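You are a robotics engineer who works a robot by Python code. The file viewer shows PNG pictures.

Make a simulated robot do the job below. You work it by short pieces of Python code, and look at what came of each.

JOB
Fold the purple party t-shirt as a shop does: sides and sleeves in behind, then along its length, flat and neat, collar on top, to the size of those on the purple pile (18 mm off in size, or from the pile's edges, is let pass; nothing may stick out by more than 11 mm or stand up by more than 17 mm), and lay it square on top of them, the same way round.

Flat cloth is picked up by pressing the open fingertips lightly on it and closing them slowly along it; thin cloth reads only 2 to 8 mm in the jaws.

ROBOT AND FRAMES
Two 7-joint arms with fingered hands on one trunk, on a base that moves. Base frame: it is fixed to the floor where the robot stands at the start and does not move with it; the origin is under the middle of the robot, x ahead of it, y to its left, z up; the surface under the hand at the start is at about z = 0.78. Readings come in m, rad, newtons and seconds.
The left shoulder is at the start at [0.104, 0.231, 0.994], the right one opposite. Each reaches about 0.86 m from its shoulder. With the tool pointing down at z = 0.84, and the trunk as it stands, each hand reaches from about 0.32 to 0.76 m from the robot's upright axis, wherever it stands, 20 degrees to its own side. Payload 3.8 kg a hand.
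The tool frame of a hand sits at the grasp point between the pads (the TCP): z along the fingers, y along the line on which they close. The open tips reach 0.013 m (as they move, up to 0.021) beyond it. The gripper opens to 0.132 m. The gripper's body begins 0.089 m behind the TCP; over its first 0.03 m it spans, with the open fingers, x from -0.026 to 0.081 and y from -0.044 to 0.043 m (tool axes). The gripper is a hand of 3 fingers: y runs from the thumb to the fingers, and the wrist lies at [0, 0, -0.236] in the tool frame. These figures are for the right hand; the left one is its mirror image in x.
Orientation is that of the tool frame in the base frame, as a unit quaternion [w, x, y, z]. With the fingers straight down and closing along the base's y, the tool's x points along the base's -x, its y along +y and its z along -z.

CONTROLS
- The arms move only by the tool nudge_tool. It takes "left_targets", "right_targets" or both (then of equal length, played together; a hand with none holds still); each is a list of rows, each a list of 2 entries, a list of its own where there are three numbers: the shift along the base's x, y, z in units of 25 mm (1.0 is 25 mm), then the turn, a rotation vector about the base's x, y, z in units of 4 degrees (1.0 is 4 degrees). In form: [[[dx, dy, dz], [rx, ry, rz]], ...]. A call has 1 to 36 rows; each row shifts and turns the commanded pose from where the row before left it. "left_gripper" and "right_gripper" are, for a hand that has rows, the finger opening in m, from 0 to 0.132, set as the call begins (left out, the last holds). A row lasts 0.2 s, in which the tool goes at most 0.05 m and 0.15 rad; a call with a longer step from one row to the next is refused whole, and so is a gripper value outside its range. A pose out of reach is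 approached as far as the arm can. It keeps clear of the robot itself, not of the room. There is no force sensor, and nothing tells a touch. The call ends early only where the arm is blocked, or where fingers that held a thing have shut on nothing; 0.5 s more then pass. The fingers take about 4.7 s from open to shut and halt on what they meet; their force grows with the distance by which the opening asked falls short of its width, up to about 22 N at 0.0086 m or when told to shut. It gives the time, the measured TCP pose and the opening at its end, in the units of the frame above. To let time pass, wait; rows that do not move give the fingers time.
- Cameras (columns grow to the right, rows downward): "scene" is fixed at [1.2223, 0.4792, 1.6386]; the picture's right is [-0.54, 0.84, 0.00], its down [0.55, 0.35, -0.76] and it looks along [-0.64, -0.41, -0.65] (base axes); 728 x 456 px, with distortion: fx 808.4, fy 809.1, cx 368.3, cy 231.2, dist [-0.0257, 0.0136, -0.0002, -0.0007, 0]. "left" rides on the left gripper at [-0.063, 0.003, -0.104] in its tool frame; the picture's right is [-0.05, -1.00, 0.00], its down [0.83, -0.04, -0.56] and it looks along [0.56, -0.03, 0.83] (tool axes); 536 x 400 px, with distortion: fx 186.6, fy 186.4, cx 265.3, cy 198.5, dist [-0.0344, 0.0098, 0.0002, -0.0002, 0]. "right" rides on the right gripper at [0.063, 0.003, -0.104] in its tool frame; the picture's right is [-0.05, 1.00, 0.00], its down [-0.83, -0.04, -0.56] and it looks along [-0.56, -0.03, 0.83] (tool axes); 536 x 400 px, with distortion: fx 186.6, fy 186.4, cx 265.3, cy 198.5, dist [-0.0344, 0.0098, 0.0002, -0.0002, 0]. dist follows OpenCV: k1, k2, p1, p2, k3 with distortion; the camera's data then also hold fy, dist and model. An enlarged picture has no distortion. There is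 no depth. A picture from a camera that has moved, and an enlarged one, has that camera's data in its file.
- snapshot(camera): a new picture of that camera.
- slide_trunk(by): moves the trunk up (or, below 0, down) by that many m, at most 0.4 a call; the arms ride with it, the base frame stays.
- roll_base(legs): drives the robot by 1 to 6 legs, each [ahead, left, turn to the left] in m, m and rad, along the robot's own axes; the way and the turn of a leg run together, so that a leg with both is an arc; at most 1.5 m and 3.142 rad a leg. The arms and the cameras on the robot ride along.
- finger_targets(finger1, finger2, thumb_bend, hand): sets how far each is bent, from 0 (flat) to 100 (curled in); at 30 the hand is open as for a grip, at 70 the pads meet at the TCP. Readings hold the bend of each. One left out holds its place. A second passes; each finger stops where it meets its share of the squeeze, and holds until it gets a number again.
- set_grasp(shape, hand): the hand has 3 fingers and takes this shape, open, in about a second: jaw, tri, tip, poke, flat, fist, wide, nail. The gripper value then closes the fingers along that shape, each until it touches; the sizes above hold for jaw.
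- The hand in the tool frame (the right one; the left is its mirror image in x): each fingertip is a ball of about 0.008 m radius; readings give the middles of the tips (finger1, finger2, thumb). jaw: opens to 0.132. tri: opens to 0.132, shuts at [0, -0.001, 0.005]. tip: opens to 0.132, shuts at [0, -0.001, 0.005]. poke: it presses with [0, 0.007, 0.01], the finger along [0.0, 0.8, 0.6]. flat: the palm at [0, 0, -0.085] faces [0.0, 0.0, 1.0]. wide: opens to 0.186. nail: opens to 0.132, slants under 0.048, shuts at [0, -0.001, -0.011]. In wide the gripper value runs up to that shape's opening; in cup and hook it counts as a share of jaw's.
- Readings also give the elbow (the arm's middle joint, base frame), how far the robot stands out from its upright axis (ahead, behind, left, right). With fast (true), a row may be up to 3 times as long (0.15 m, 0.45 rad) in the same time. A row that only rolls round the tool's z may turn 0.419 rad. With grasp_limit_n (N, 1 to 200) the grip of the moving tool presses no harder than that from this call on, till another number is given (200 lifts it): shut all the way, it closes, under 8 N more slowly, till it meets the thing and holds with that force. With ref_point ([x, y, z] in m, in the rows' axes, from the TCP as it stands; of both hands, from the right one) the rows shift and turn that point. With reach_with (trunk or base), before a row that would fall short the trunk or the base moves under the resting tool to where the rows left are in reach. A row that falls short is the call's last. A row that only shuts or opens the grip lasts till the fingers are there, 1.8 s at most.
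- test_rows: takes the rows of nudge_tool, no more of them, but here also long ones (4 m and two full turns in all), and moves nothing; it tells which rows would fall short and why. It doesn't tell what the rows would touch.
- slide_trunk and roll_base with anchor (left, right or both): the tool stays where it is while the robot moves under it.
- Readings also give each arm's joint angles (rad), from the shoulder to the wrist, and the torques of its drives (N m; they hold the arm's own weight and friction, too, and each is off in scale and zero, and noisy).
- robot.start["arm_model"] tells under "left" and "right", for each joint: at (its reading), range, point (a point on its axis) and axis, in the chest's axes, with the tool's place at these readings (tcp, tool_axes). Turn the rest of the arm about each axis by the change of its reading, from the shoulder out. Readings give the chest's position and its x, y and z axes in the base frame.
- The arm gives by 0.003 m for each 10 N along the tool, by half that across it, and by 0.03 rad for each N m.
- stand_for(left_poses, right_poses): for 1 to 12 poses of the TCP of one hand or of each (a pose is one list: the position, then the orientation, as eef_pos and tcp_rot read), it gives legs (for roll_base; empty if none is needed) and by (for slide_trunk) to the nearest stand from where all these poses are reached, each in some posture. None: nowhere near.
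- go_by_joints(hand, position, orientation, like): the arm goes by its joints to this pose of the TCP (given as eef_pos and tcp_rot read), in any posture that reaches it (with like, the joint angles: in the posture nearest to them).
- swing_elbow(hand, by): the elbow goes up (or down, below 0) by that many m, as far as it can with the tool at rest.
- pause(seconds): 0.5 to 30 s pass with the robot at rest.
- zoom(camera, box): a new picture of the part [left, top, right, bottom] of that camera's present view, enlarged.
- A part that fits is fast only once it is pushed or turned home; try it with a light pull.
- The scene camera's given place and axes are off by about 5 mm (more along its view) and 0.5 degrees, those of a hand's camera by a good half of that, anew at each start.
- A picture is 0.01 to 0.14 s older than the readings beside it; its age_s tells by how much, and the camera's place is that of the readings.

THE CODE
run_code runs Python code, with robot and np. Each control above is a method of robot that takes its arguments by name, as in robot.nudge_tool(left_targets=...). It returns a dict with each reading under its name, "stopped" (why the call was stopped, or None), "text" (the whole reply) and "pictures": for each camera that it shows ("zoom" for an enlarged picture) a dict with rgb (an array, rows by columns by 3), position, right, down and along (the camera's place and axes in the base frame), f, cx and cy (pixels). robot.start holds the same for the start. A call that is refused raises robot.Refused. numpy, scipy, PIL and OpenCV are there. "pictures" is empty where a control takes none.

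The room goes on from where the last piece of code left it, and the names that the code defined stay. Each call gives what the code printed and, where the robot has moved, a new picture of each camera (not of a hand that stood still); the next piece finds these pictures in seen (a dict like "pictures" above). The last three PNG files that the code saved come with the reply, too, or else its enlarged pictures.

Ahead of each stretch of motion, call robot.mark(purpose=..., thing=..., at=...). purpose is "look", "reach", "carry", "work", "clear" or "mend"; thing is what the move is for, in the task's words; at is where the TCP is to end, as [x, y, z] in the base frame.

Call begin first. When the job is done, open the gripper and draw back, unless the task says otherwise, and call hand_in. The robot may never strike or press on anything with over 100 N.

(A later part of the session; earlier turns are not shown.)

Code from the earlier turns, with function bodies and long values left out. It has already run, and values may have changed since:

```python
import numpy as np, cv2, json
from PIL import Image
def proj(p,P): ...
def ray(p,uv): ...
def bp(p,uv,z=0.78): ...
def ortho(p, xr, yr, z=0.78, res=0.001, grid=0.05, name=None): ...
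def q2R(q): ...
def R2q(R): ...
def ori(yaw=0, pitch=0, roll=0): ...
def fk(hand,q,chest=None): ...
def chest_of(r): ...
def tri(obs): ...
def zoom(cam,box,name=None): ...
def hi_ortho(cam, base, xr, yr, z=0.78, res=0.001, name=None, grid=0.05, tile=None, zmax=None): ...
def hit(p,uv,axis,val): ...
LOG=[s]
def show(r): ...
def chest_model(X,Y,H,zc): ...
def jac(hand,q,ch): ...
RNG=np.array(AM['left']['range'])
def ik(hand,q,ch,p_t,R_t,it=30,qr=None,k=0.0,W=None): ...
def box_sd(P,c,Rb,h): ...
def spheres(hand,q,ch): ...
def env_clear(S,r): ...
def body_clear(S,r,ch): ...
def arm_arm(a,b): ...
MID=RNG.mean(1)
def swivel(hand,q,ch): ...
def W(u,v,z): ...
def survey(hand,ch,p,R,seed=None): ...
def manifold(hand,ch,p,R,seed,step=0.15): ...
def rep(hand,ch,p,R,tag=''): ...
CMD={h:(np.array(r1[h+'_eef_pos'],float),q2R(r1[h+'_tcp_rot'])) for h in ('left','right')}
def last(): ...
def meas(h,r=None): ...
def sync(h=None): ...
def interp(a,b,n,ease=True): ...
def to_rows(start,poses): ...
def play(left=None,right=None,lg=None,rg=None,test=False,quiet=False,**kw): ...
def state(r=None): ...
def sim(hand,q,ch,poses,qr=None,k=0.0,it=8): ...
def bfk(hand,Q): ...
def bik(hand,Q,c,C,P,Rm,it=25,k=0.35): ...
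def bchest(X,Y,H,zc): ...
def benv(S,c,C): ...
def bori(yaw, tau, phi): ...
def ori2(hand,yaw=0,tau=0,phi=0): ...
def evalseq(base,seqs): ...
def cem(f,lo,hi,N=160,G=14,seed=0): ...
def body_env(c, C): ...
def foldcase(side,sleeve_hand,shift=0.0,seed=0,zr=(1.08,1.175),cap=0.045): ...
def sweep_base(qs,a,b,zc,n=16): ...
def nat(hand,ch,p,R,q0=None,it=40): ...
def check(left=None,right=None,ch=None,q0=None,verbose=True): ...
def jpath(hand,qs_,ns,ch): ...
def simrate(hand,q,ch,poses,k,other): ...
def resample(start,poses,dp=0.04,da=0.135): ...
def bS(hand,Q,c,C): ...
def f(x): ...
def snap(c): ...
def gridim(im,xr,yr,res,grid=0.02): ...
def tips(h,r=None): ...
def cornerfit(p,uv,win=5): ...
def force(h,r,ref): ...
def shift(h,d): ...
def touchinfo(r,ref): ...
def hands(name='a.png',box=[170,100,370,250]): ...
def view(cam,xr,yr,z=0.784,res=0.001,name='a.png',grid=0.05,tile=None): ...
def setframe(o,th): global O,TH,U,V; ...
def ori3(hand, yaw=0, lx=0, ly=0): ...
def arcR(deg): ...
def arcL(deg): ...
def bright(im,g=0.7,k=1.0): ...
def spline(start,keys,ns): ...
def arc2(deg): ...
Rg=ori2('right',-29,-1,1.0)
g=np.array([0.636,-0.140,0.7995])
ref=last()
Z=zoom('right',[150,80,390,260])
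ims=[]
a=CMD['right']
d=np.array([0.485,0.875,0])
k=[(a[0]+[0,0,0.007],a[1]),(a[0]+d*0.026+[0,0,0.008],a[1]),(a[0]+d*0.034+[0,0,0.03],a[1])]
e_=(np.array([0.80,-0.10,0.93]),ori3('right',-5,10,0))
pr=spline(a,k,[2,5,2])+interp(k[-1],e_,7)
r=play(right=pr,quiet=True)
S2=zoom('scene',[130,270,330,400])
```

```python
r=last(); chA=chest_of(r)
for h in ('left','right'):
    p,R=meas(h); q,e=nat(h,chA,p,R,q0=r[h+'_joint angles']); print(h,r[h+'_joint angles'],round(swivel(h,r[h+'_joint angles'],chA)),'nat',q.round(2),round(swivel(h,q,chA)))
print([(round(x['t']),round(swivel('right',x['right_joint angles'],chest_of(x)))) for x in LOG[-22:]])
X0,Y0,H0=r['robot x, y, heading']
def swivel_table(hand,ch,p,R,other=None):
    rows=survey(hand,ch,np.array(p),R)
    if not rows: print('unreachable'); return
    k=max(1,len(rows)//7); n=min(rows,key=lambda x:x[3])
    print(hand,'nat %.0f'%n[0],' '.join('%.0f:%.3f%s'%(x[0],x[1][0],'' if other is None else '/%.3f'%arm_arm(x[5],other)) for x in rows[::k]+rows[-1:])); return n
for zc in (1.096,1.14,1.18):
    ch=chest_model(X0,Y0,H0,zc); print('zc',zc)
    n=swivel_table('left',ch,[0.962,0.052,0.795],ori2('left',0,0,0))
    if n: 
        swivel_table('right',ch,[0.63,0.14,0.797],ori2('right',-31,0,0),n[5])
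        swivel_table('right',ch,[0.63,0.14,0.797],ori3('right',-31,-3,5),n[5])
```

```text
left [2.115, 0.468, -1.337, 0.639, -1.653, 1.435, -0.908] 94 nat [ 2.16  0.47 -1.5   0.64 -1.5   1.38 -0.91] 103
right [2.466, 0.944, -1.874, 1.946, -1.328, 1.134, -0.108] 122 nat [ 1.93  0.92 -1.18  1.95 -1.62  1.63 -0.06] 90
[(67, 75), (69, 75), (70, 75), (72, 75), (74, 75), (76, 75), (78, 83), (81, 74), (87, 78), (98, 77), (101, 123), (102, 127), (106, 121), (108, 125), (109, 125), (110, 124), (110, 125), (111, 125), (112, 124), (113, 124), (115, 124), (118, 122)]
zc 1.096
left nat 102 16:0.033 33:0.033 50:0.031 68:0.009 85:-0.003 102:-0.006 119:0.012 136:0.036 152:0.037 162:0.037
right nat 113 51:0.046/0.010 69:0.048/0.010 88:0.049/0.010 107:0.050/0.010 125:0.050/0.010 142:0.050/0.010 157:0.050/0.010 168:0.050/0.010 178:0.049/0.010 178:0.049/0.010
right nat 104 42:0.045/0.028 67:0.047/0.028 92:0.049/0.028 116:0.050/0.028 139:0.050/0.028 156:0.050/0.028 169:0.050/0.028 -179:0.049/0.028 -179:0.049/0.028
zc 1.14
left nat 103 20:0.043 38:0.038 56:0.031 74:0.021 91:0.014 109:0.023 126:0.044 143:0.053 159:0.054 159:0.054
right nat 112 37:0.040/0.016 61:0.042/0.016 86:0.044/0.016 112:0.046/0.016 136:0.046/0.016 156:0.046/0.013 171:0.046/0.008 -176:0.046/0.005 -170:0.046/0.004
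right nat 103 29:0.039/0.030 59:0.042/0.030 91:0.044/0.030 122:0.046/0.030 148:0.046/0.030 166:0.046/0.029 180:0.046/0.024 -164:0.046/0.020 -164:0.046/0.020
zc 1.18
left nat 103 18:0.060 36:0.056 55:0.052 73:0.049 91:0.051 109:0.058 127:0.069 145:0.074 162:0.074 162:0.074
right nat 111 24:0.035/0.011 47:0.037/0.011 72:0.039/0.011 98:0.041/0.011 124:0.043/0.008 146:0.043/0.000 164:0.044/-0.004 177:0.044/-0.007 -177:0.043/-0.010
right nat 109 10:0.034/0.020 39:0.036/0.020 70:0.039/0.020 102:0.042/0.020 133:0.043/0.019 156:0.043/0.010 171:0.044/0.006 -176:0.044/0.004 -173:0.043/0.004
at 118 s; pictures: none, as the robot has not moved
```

```python
def pred(h,ra,rb,Wt=None,k=0.0,n=10):
    ch=chest_of(rb); q=np.clip(np.array(ra[h+'_joint angles']),RNG[:,0],RNG[:,1])
    for p,R in interp(meas(h,ra),meas(h,rb),n,ease=False):
        if k: q,e=ik(h,q,ch,p,R.as_matrix(),it=1,qr=MID,k=k,W=Wt)
        q,e=ik(h,q,ch,p,R.as_matrix(),it=6,W=Wt)
    return swivel(h,q,ch)
for h in ('left','right'):
    for ra,rb in zip(LOG[:-1],LOG[1:]):
        if abs(ra['robot x, y, heading'][0]-rb['robot x, y, heading'][0])>0.004 or abs(ra['chest position'][2]-rb['chest position'][2])>0.02 or (h=='right' and rb['t']<23): continue
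        a,b=meas(h,ra),meas(h,rb)
        if np.linalg.norm(a[0]-b[0])>0.06 or (a[1]*b[1].inv()).magnitude()>0.4:
            ch=chest_of(rb); print(h,round(rb['t']),'from %.0f real %.0f'%(swivel(h,ra[h+'_joint angles'],ch),swivel(h,rb[h+'_joint angles'],ch)),'pinv %.0f'%pred(h,ra,rb),'k.03 %.0f'%pred(h,ra,rb,k=0.03),'nat %.0f'%swivel(h,nat(h,ch,*b,q0=rb[h+'_joint angles'])[0],ch),'j6',rb[h+'_joint angles'][5])
```

```text
left 4 from 81 real 96 pinv 88 k.03 88 nat 96 j6 1.583
left 5 from 96 real 94 pinv 94 k.03 95 nat 98 j6 1.232
left 7 from 94 real 92 pinv 92 k.03 96 nat 109 j6 1.293
left 26 from 93 real 96 pinv 96 k.03 101 nat 112 j6 1.251
left 98 from 103 real 93 pinv 93 k.03 96 nat 102 j6 1.435
right 26 from 84 real 84 pinv 84 k.03 85 nat 87 j6 1.724
right 51 from 88 real 94 pinv 94 k.03 94 nat 93 j6 1.44
right 61 from 91 real 75 pinv 71 k.03 73 nat 80 j6 1.656
right 63 from 75 real 71 pinv 71 k.03 74 nat 80 j6 1.395
right 67 from 71 real 75 pinv 73 k.03 76 nat 82 j6 1.621
right 72 from 75 real 75 pinv 75 k.03 78 nat 83 j6 1.676
right 78 from 75 real 83 pinv 77 k.03 79 nat 80 j6 1.787
right 81 from 83 real 74 pinv 74 k.03 75 nat 76 j6 1.234
right 87 from 74 real 78 pinv 78 k.03 79 nat 80 j6 1.426
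right 101 from 77 real 123 pinv 104 k.03 104 nat 104 j6 1.812
right 106 from 127 real 121 pinv 122 k.03 115 nat 85 j6 1.079
right 108 from 121 real 125 pinv 123 k.03 112 nat 82 j6 0.929
right 118 from 124 real 122 pinv 123 k.03 114 nat 90 j6 1.134
at 118 s; pictures: none, as the robot has not moved
```

```python
def follow(h,q,ch,p,R):
    q,e=ik(h,q,ch,np.asarray(p,float),R.as_matrix(),it=12)
    for _ in range(6):
        if q[5]<1.8: break
        n=np.linalg.svd(jac(h,q,ch)[3])[2][-1]
        if abs(n[5])<0.05: break
        q2,e2=ik(h,q-0.08*n*np.sign(n[5]),ch,np.asarray(p,float),R.as_matrix(),it=6)
        if e2>e+1e-4: break
        q,e=q2,e2
    return q,e
def check(left=None,right=None,ch=None,q0=None,verbose=True):
    r=last(); ch=ch or chest_of(r); q={h:np.clip(np.array((q0 or {}).get(h,r[h+'_joint angles']),float),RNG[:,0],RNG[:,1]) for h in ('left','right')}
    n=len(left or right); worst={'left':(9,''),'right':(9,'')}; aa=(9,0); bc=(9,0); em={'left':0,'right':0}
    for i in range(n):
        S={}
        for h,pp in (('left',left),('right',right)):
            if pp: q[h],e=follow(h,q[h],ch,pp[i][0],pp[i][1]); em[h]=max(em[h],e)
            S[h]=spheres(h,q[h],ch); c_=env_clear(*S[h]); worst[h]=min(worst[h],(c_[0],c_[1]+'@%d'%i)); bc=min(bc,(body_clear(*S[h],ch),i)) if pp else bc
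        aa=min(aa,(arm_arm(S['left'],S['right']),i))
    mx=[0,0]
    for h,pp in (('left',left),('right',right)):
        if pp: mx=np.maximum(mx,np.array([[np.linalg.norm(np.asarray(b[0])-a[0]),(b[1]*a[1].inv()).magnitude()] for a,b in zip(pp[:-1],pp[1:])]+[[0,0]]).max(0))
    if verbose: print('clear',worst,'arm-arm',aa,'body',bc,'ikerr',{k:round(float(v),4) for k,v in em.items()},'step',np.round(mx,3),'\n  q end',q['left'].round(2),round(swivel('left',q['left'],ch)),q['right'].round(2),round(swivel('right',q['right'],ch)))
    return q
def at_swivel(h,q,ch,target):
    p,R,_,_=fk(h,q,ch); m=manifold(h,ch,p,R,np.array(q),step=0.05); return min(m,key=lambda x:abs(swivel(h,x,ch)-target))
ql=np.array(last()['left_joint angles'])
gL=np.array([0.962,0.052,0.825]); RL=ori2('left',0,0,0); gR=np.array([0.64,0.125,0.83]); RR=ori3('right',-31,-2,2)
pl=interp(CMD['left'],(gL,RL),9); pr=interp(CMD['right'],(gR,RR),9)
for sw in (94,130,145,155):
    q=at_swivel('left',ql,chA,sw); print(sw,'elbow up by',(fk('left',q,chA)[2][3][2]-fk('left',ql,chA)[2][3][2]).round(3)); check(pl,pr,q0={'left':q})
```

```text
94 elbow up by 0.0
clear {'left': (-0.01, 'lid6@8'), 'right': (0.051, 'door0@0')} arm-arm (0.022, 8) body (0.066, 8) ikerr {'left': 0.0, 'right': 0.0} step [0.041 0.07 ] 
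  q end [ 1.88  0.6  -1.35  0.96 -1.56  1.48 -0.78] 93 [ 2.41  0.23 -1.78  1.72 -1.2   0.98  0.77] 126
130 elbow up by 0.042
clear {'left': (0.034, 'lid2@8'), 'right': (0.051, 'door0@0')} arm-arm (0.026, 8) body (0.066, 8) ikerr {'left': 0.0, 'right': 0.0} step [0.041 0.07 ] 
  q end [ 2.16  0.57 -2.01  0.96 -0.98  1.18 -0.88] 130 [ 2.41  0.23 -1.78  1.72 -1.2   0.98  0.77] 126
145 elbow up by 0.053
clear {'left': (0.036, 'lid0@6'), 'right': (0.051, 'door0@0')} arm-arm (0.026, 8) body (0.066, 8) ikerr {'left': 0.0, 'right': 0.0} step [0.041 0.07 ] 
  q end [ 2.25  0.52 -2.24  0.96 -0.74  1.1  -0.96] 143 [ 2.41  0.23 -1.78  1.72 -1.2   0.98  0.77] 126
155 elbow up by 0.06
clear {'left': (0.037, 'lid0@4'), 'right': (0.051, 'door0@0')} arm-arm (0.025, 8) body (0.066, 8) ikerr {'left': 0.0, 'right': 0.0} step [0.041 0.07 ] 
  q end [ 2.31  0.46 -2.42  0.95 -0.54  1.05 -1.04] 154 [ 2.41  0.23 -1.78  1.72 -1.2   0.98  0.77] 126
at 118 s; pictures: none, as the robot has not moved
```

```python
robot.mark(purpose='reach',thing='left hem corner and left cuff',at=gL.tolist())
r=robot.swing_elbow(hand='left',by=0.05); LOG.append(r); print(r['stopped']); state()
q=check(pl,pr)
if min(env_clear(*spheres('left',q['left'],chA))[0],0.1)>0.025:
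    r=play(pl,pr,lg=0.034,rg=0.034,quiet=True); state()
    a=snap('left'); b=snap('right')
    A=hi_ortho('left',a,(0.88,1.02),(-0.04,0.14),z=0.783,res=0.0003,grid=0.02,tile=(220,160),name='a.png')
    B=hi_ortho('right',b,(0.54,0.72),(0.02,0.22),z=0.785,res=0.0003,grid=0.02,tile=(220,160),name='b.png')
```

```text
None
left sw 137 (0.037, 'lid0') body 0.107 err mm [ 1.  -0.2  0.7] deg [ 0.  -0.2 -0.2]
right sw 122 (0.052, 'door0') body 0.171 err mm [ 0.9 -0.4  0. ] deg [ 0.  -0.1 -0.2]
arm-arm 0.123
clear {'left': (0.036, 'lid0@3'), 'right': (0.052, 'door0@0')} arm-arm (0.027, 8) body (0.066, 8) ikerr {'left': 0.0, 'right': 0.0} step [0.041 0.07 ] 
  q end [ 2.21  0.55 -2.12  0.96 -0.87  1.14 -0.91] 136 [ 2.42  0.23 -1.78  1.72 -1.2   0.98  0.77] 126
left sw 135 (0.036, 'lid0') body 0.13 err mm [-0.5  0.1  0.4] deg [0.3 0.1 0.2]
right sw 126 (0.051, 'door0') body 0.065 err mm [-0.2 -0.5 -0.2] deg [-0.4 -0.2 -0.3]
arm-arm 0.025
at 122 s; pictures: scene, right, left, a.png, b.png
```

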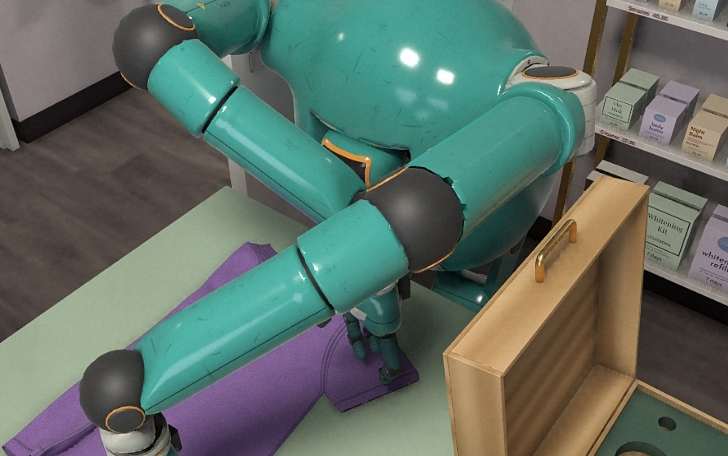

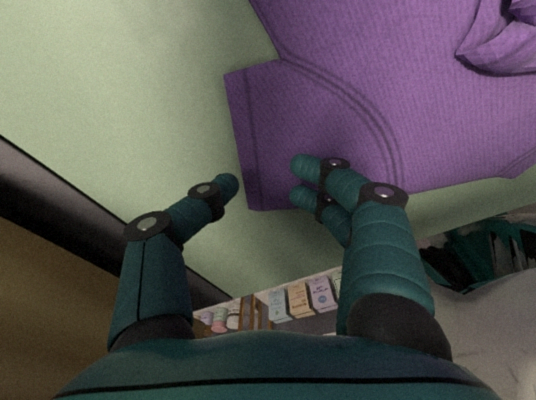

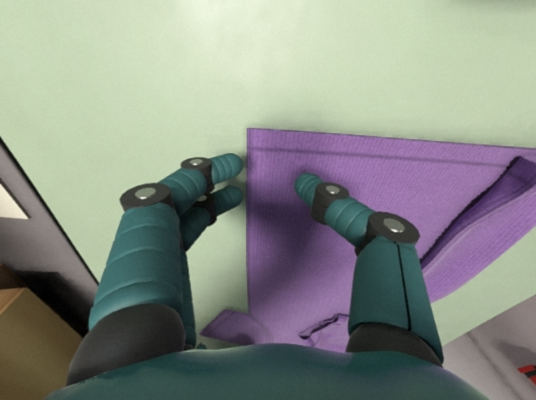

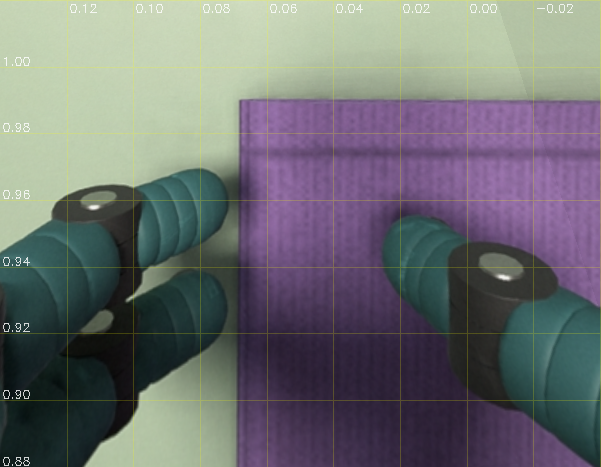

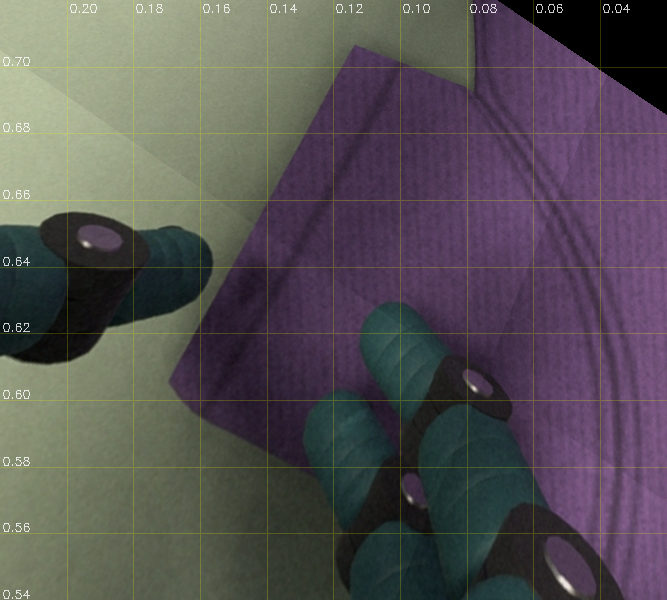

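```python
RL=ori2('left',0,0,0); RR=ori2('right',-29,0,-3.0)
gL=np.array([0.966,0.0555,0.7925]); gR=np.array([0.626,0.142,0.796])
pl=interp(CMD['left'],(gL+[0,0,0.007],RL),3)+[(gL+[0,0,0.002],RL),(gL,RL)]; pr=interp(CMD['right'],(gR+[0,0,0.007],RR),3)+[(gR+[0,0,0.002],RR),(gR,RR)]
check(pl,pr); ref=last()
r=play(pl,pr,quiet=True); touchinfo(r,ref); print(tips('left').round(4),tips('right').round(4),sep='\n'); hands(box=[190,110,360,240])
```

```text
clear {'left': (0.035, 'lid0@1'), 'right': (0.051, 'door0@0')} arm-arm (0.011, 2) body (0.04, 3) ikerr {'left': 0.0, 'right': 0.0} step [0.014 0.036] 
  q end [ 2.13  0.52 -2.1   0.9  -0.9   1.12 -0.93] 135 [ 2.39  0.07 -1.81  1.59 -1.2   1.02  0.75] 127
   left z 0.7949 err [ 0.2 -1.2  2.4] F [-1.1  0.2  5.7] tips z [6.4 5.2 2.5] open 0.0344
   right z 0.7972 err [ 0.3 -0.4  1.2] F [0.2 0.5 4.2] tips z [6.6 5.3 4.5] open 0.0336
[[0.9779 0.0788 0.7885]
 [0.954  0.0795 0.7897]
 [0.9664 0.0295 0.7924]]
[[0.6245 0.1139 0.792 ]
 [0.6036 0.1261 0.7931]
 [0.6383 0.1633 0.7914]]
at 124 s; pictures: scene, right, left, a.png
```

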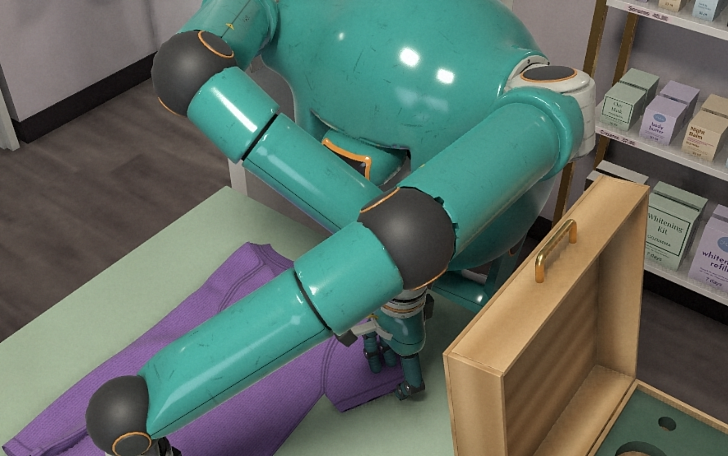

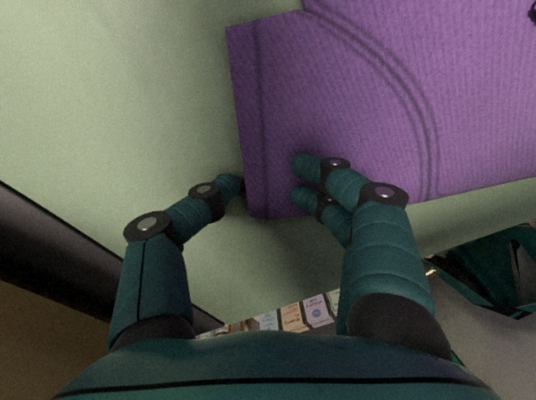

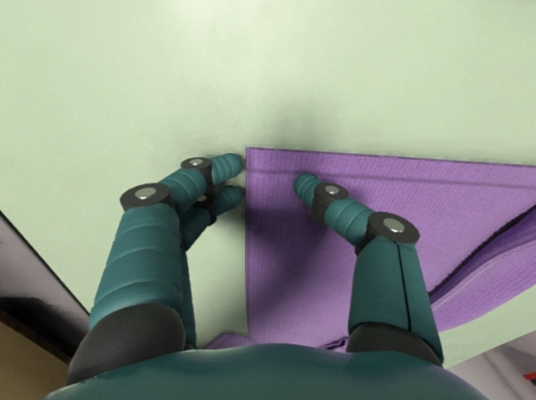

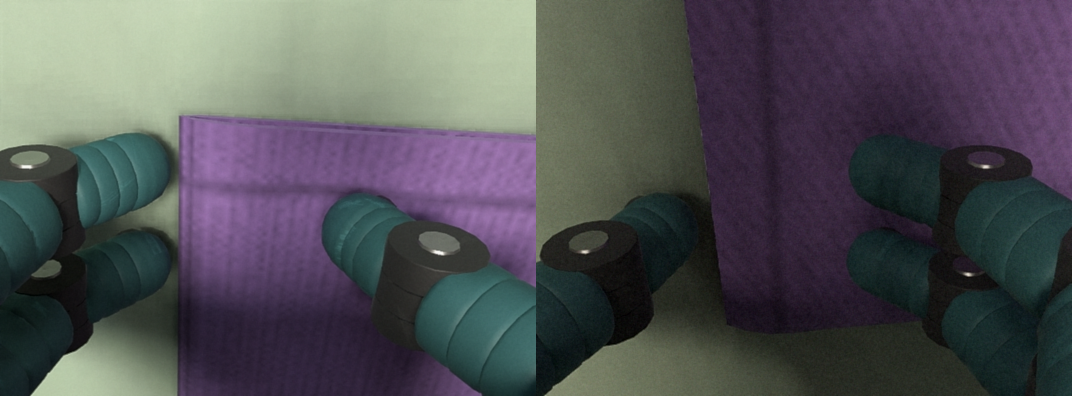

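```python
robot.mark(purpose='work',thing='pinch left hem corner and left cuff',at=gL.tolist())
RL=ori2('left',0,0,2.5); gL2=gL+[0,0,0.0003]
r=play(left=[(gL2,RL)],quiet=True)
n_=np.array([0.481,0.877,0]); w=[0,0,0.2,0.45,0.7,0.9,1,1]
pl=[(gL2+np.array([0,-0.009,0])*t,ori2('left',0,0,2.5+1.5*t)) for t in w]; pr=[(gR-n_*0.009*t+[0,0,-0.0005],RR) for t in w]
r=play(pl,pr,lg=0.0,rg=0.0,quiet=True); touchinfo(r,ref); print(r['left_fingertips'],r['right_fingertips']); 
a,b=hands(box=[200,110,350,230]); Image.fromarray(np.hstack([a['rgb'],bright(b['rgb'],0.65,1.3)])).save('a.png')
```

```text
left z 0.7962 err [0.9 0.2 3.4] F [-0.7  1.1  5.8] tips z [6.5 5.  3.9] open 0.0
   right z 0.7977 err [0.6 0.2 2.2] F [0.4 1.5 5.1] tips z [6.1 5.7 3.8] open 0.0
[[-0.0118, 0.0035, 0.0065], [0.0112, 0.0038, 0.005], [-0.0006, -0.0079, 0.0039]] [[0.0121, 0.0036, 0.0061], [-0.0121, 0.0011, 0.0057], [0.0004, -0.0077, 0.0038]]
at 128 s; pictures: scene, right, left, a.png
```

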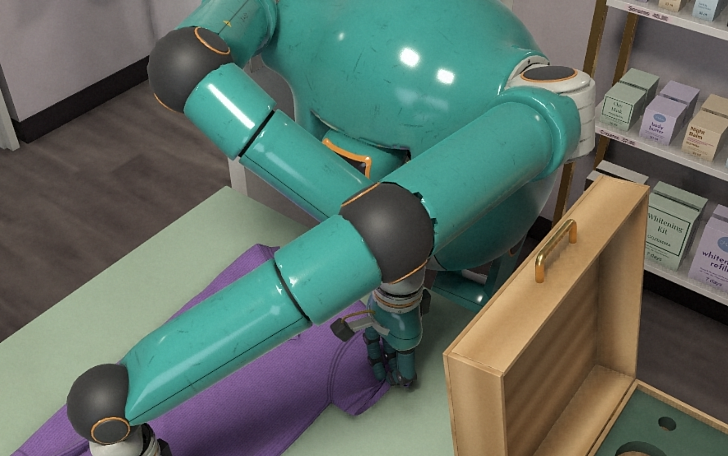

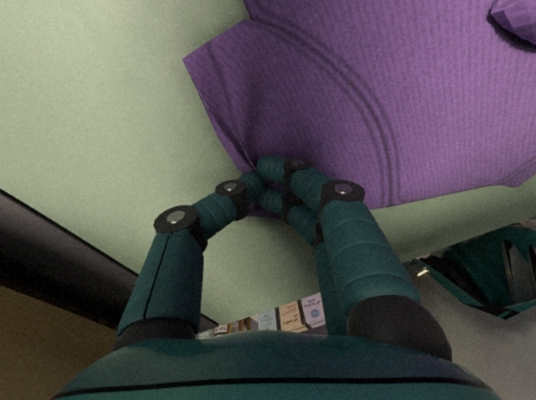

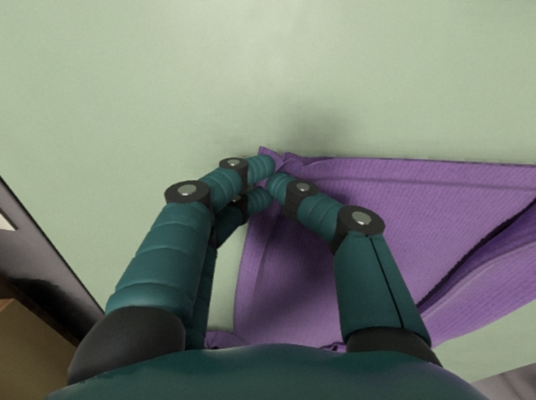

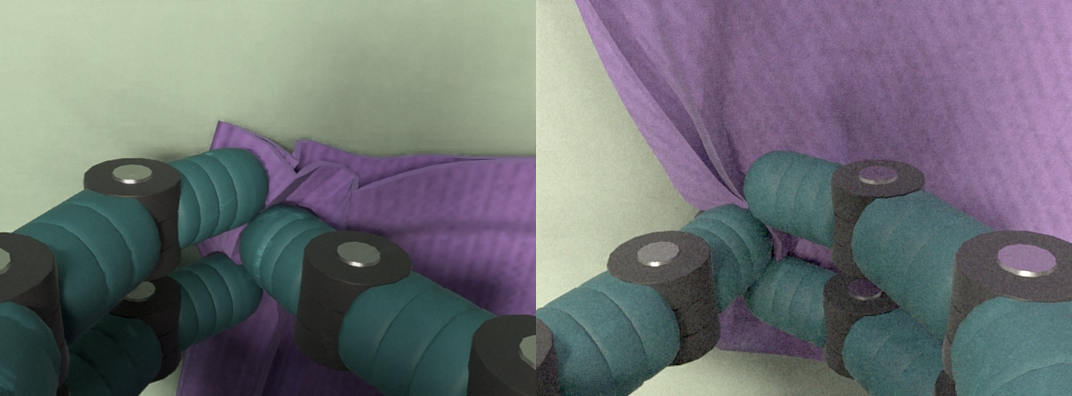

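```python
def arcpose(y0,yf,yend,deg,z0,zend,hk=0.85):
    # from y0 over the fold line yf to yend
    a=np.radians(deg); t=deg/180; R=abs(y0-yf)*(1-t)+abs(yend-yf)*t; sg=np.sign(y0-yf)
    return yf+sg*R*np.cos(a), z0+(zend-z0)*t+hk*R*np.sin(a)
pR0=CMD['right'][0].copy(); pL0=CMD['left'][0].copy(); print(pR0,pL0)
def aR(deg,yend=-0.108,yf=0.005):
    y,z=arcpose(pR0[1],yf,yend,deg,0.799,0.822,0.8)
    return np.array([pR0[0],y,z]),ori3('right',np.interp(deg,[0,180],[-29,22]),np.interp(deg,[0,40,90,180],[0,-4,-10,-6]),np.interp(deg,[0,20,45,90,180],[-3,10,26,42,50]))
def aL(deg,yend=-0.052,yf=-0.012):
    y,z=arcpose(pL0[1],yf,yend,deg,0.797,0.815,0.8)
    return np.array([pL0[0],y,z]),ori3('left',0,np.interp(deg,[0,45,90,180],[0,8,16,27]),np.interp(deg,[0,20,45,90,180],[4,9,18,30,38]))
degs=[5,11,18,26,35,45,56,68,80,92,104,116,128,140,151,161,170,176,180]
FL=[aL(d) for d in degs]; FR=[aR(d) for d in degs]; check(FL,FR); t=play(FL,FR,test=True)
```

```text
[0.621671 0.134107 0.7955  ] [0.966  0.0465 0.7928]
clear {'left': (0.034, 'lid0@15'), 'right': (0.044, 'door1@16')} arm-arm (0.006, 0) body (-0.001, 15) ikerr {'left': 0.0055, 'right': 0.0} step [0.026 0.124] 
  q end [ 2.03 -0.24 -2.35  0.19 -1.37  1.49 -0.63] 101 [ 1.6   1.49 -1.68  2.41 -1.14  0.37 -1.28] 112
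every row is in reach
left fingertips at the last pose, as now bent (base frame): [[0.979, -0.047, 0.818], [0.958, -0.044, 0.808], [0.969, -0.056, 0.808]]
right fingertips at the last pose, as now bent (base frame): [[0.634, -0.103, 0.818], [0.611, -0.109, 0.816], [0.619, -0.101, 0.826]]
at 132 s; pictures: scene
```

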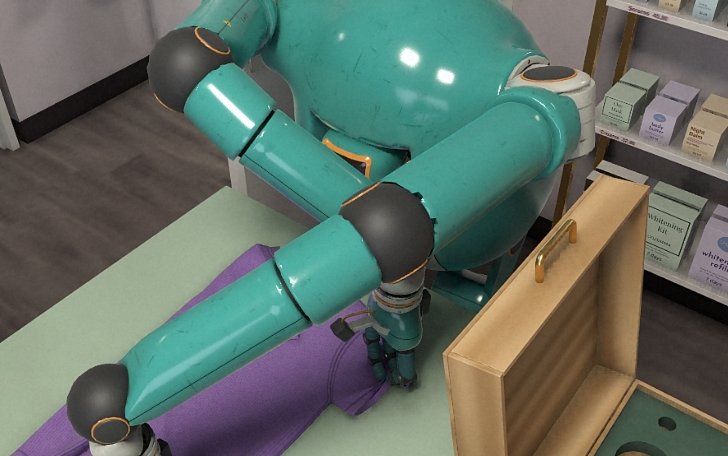

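```python
def aL(deg,yend=-0.052,yf=-0.012):
    y,z=arcpose(pL0[1],yf,yend,deg,0.797,0.815,0.8)
    return np.array([pL0[0],y,z]),ori3('left',0,np.interp(deg,[0,45,90,180],[0,8,17,28]),np.interp(deg,[0,20,45,90,180],[4,9,17,26,31]))
FL=[aL(d) for d in degs]; check(FL,FR)
robot.mark(purpose='work',thing='fold the left side and sleeve in',at=FR[-1][0].tolist())
r=play(FL[:6],FR[:6],quiet=True); state(); print(r['left_fingertips'],r['right_fingertips'])
B=view('scene',(0.4,1.05),(-0.4,0.35),z=0.786,name='a.png')
```

```text
clear {'left': (0.036, 'lid0@0'), 'right': (0.044, 'door1@16')} arm-arm (0.006, 0) body (0.028, 17) ikerr {'left': 0.0, 'right': 0.0} step [0.026 0.124] 
  q end [ 2.24 -0.07 -2.4   0.69 -1.23  1.26 -0.39] 157 [ 1.6   1.49 -1.68  2.41 -1.14  0.37 -1.28] 112
left sw 141 (0.036, 'lid0') body 0.095 err mm [ 0.4 -0.8  0.3] deg [0.1 0.1 0.3]
right sw 122 (0.052, 'door0') body 0.07 err mm [ 0.3 -0.1  0.4] deg [0.  0.2 0. ]
arm-arm 0.075
[[-0.0118, 0.0035, 0.0065], [0.0119, 0.0045, 0.0059], [-0.0001, -0.0071, 0.0029]] [[0.0118, 0.0027, 0.0064], [-0.0121, 0.0011, 0.0057], [0.0004, -0.0077, 0.0038]]
at 133 s; pictures: scene, right, left, a.png
```

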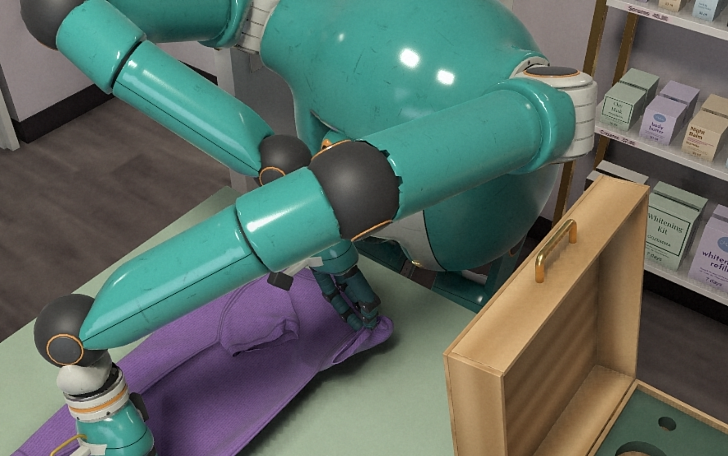

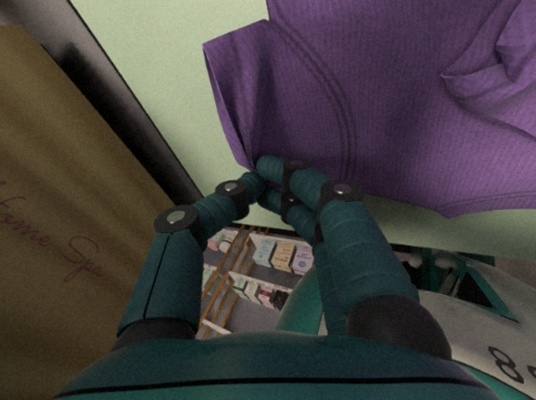

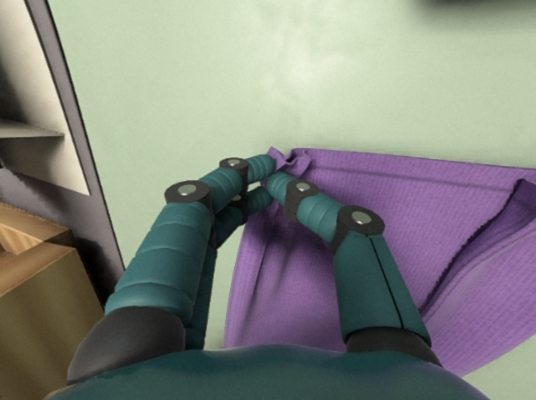

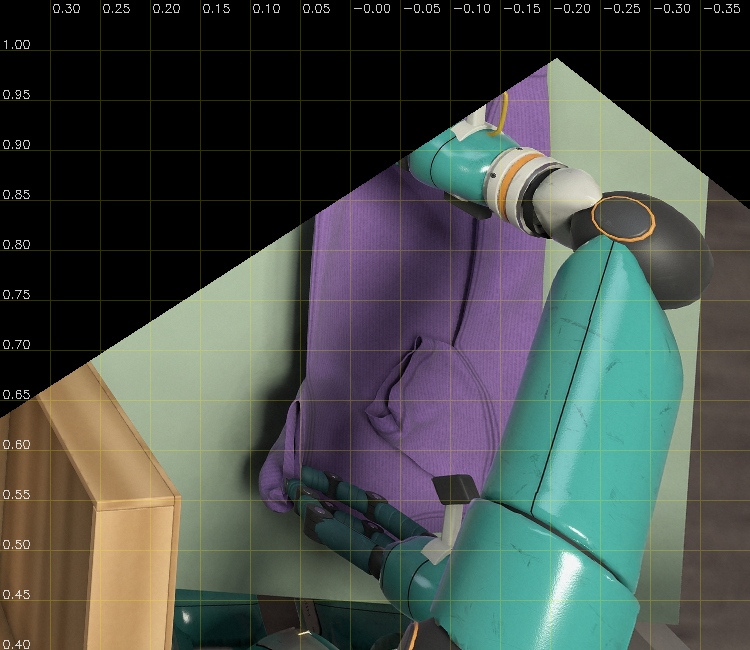

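```python
FL=[aL(d,yend=-0.036,yf=-0.008) for d in degs[6:]]; FR=[aR(d,yend=-0.09,yf=0.010) for d in degs[6:]]
check(FL,FR)
r=play(FL,FR,quiet=True); state(); print(r['left_fingertips'],r['right_fingertips'])
B=view('scene',(0.4,1.05),(-0.4,0.35),z=0.786,name='a.png')
A=view('left',(0.7,1.1),(-0.3,0.15),z=0.785,name='b.png',res=0.0006)
A=view('right',(0.42,0.9),(-0.3,0.15),z=0.787,name='c.png',res=0.0006)
```

```text
clear {'left': (0.036, 'lid0@0'), 'right': (0.049, 'door0@10')} arm-arm (0.087, 0) body (0.039, 12) ikerr {'left': 0.0, 'right': 0.0} step [0.024 0.097] 
  q end [ 2.27  0.   -2.36  0.82 -1.3   1.25 -0.32] 154 [ 1.68  1.43 -1.74  2.42 -1.26  0.32 -1.12] 112
left sw 141 (0.036, 'lid0') body 0.049 err mm [ 0.2 -0.2  0.2] deg [0.3 0.1 0.1]
right sw 112 (0.049, 'door0') body 0.122 err mm [ 0.5 -0.8  0.5] deg [-0.2  0.1 -0.1]
arm-arm 0.117
[[-0.0118, 0.0035, 0.0065], [0.0119, 0.0045, 0.0059], [-0.0001, -0.0071, 0.0029]] [[0.0118, 0.0027, 0.0064], [-0.0121, 0.0011, 0.0057], [0.0004, -0.0077, 0.0038]]
at 137 s; pictures: scene, right, left, a.png, b.png, c.png
```

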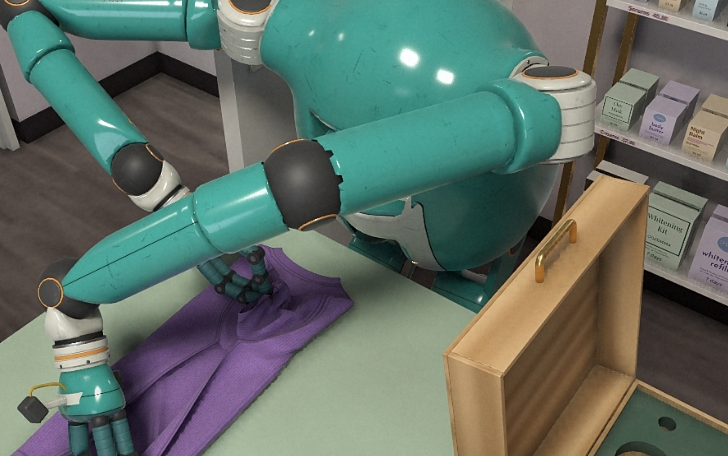

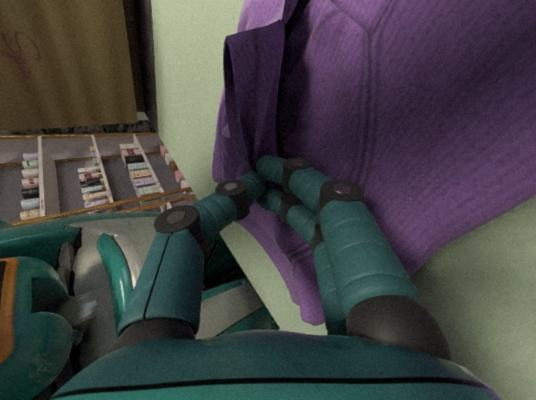

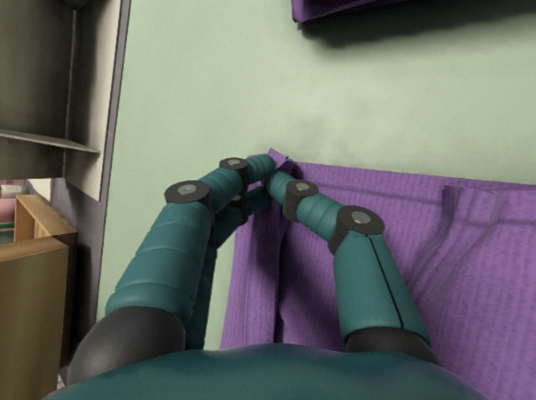

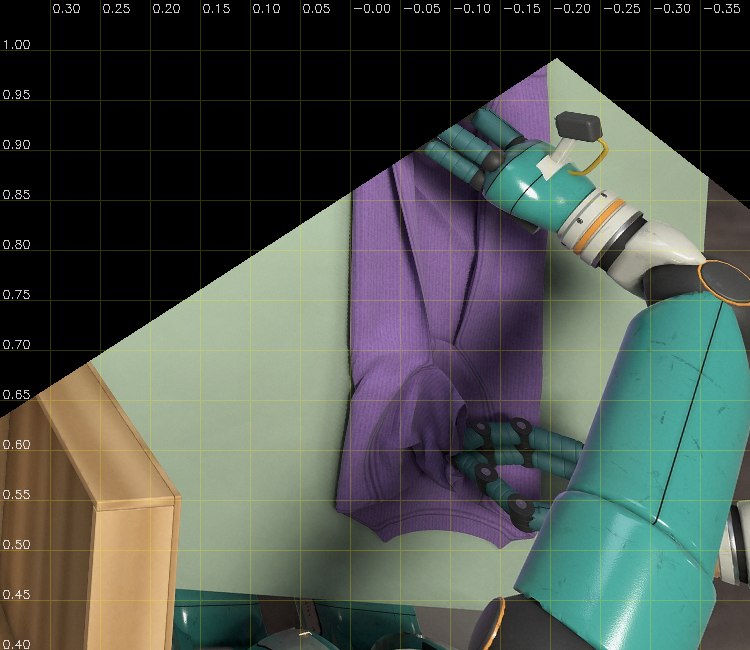

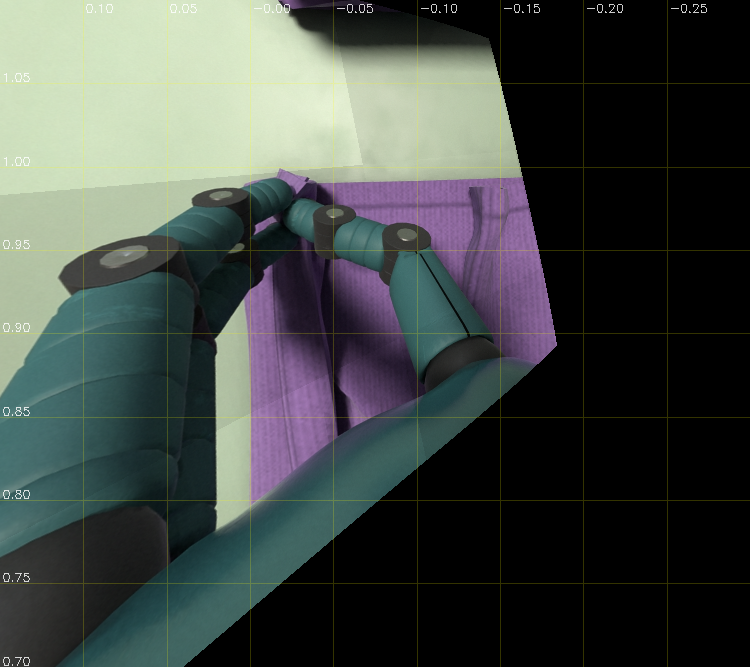

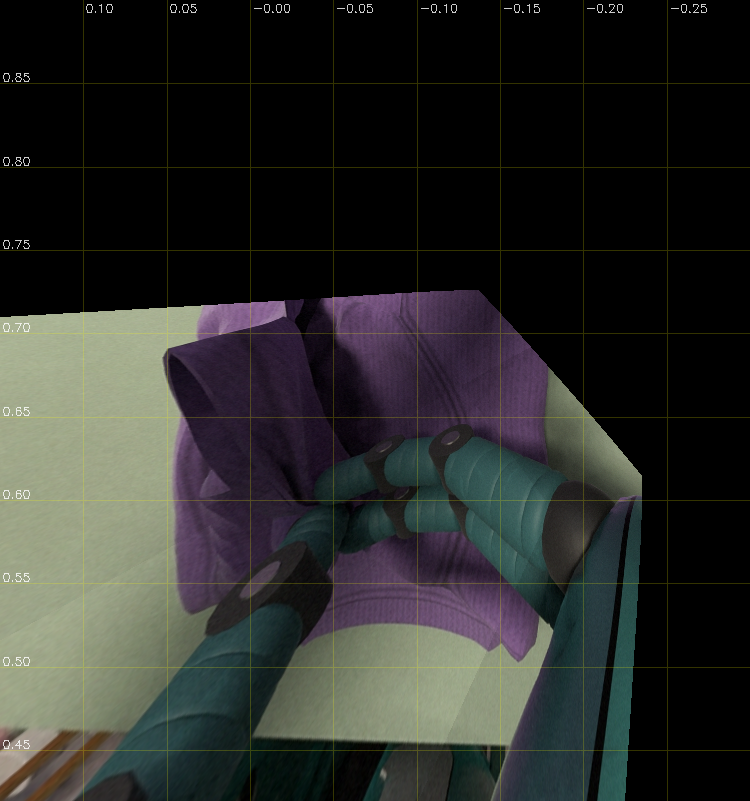

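```python
S2=zoom('scene',[190,245,370,375]); Image.fromarray(cv2.resize(bright(S2['rgb'],0.7,1.25),None,fx=1.4,fy=1.4,interpolation=cv2.INTER_CUBIC)).save('a.png')
Z=zoom('right',[180,0,380,230]); Image.fromarray(cv2.resize(bright(Z['rgb'],0.6,1.4),None,fx=1.6,fy=1.6,interpolation=cv2.INTER_CUBIC)).save('b.png')
S3=zoom('scene',[100,330,300,456]); Image.fromarray(bright(S3['rgb'],0.7,1.25)).save('c.png')
```

```text
at 137 s; pictures: a.png, b.png, c.png
```

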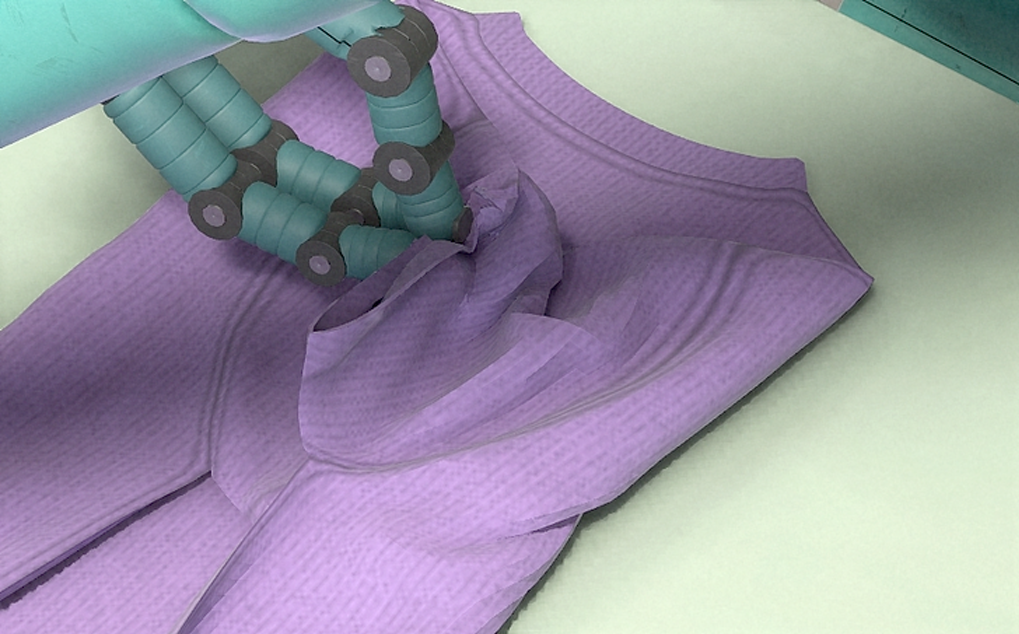

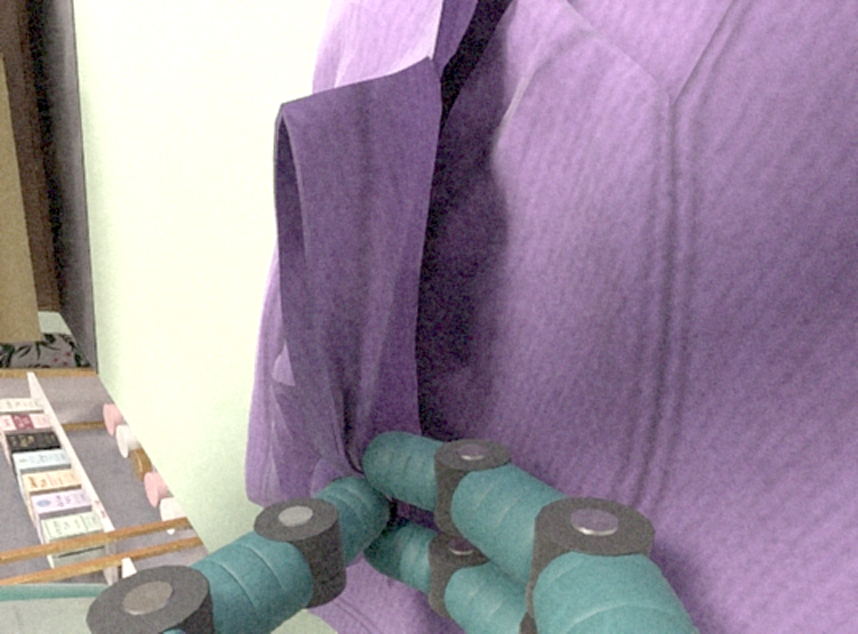

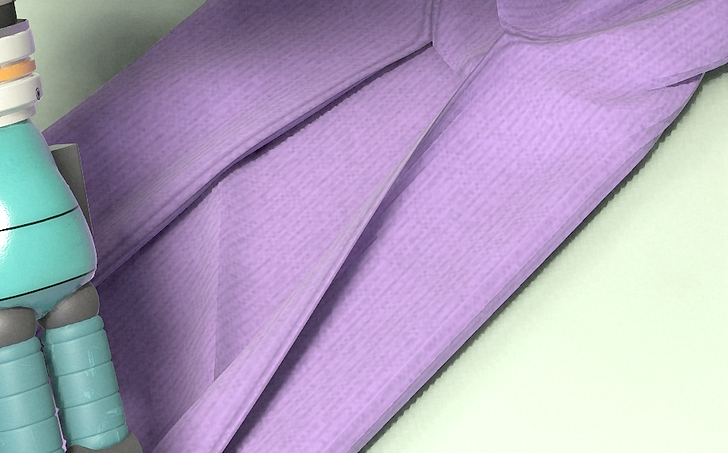

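```python
a=CMD['left']; b=CMD['right']; xl=a[0][0]
kl=[(np.array([xl,-0.046,0.820]),a[1]),(np.array([xl,-0.040,0.812]),ori3('left',0,14,-5)),(np.array([xl,-0.05,0.807]),ori3('left',0,13,-5)),(np.array([xl,-0.102,0.807]),ori3('left',0,13,-5)),(np.array([xl,-0.106,0.835]),ori3('left',0,14,-4))]
pl=spline(a,kl,[3,6,2,8,2]); e_=(np.array([1.0,-0.09,0.92]),ori3('left',0,22,0)); pl+=interp(kl[-1],e_,4)
kr=[(b[0]+[0.001,-0.012,0.008],b[1]),(b[0]+[0.002,-0.028,0.002],ori3('right',24,-6,54))]
pr=spline(b,kr,[3,4]); pr+=[pr[-1]]*(len(pl)-len(pr))
check(pl,pr); t=play(pl,pr,test=True)
if 'every row' in t['text']:
    robot.mark(purpose='work',thing='lay the left hem and sleeve flat',at=kr[-1][0].tolist())
    r=play(pl,pr,lg=0.03,quiet=True); state()
    B=view('scene',(0.4,1.05),(-0.4,0.35),z=0.786,name='a.png')
    A=view('left',(0.6,1.15),(-0.3,0.15),z=0.785,name='b.png',res=0.0006)
    S2=zoom('scene',[190,245,370,375]); Image.fromarray(bright(S2['rgb'],0.7,1.25)).save('c.png')
```

```text
clear {'left': (0.035, 'lid0@10'), 'right': (0.038, 'door1@10')} arm-arm (0.113, 2) body (0.044, 2) ikerr {'left': 0.0, 'right': 0.0} step [0.028 0.112] 
  q end [ 2.3   0.34 -1.87  0.87 -1.31  1.14 -0.55] 126 [ 1.46  1.54 -1.56  2.38 -0.9   0.39 -1.6 ] 112
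every row is in reach
left fingertips at the last pose, as now bent (base frame): [[1.014, -0.086, 0.919], [0.991, -0.086, 0.91], [1.002, -0.097, 0.917]]
right fingertips at the last pose, as now bent (base frame): [[0.636, -0.112, 0.821], [0.613, -0.118, 0.818], [0.621, -0.111, 0.828]]
left sw 124 (0.036, 'lid0') body 0.093 err mm [-0.1  0.4  0.6] deg [-0.1  0.4 -0. ]
right sw 112 (0.038, 'door1') body 0.135 err mm [ 0.4 -0.4  0.7] deg [-0.   0.  -0.3]
arm-arm 0.239
at 142 s; pictures: scene, right, left, a.png, b.png, c.png
```

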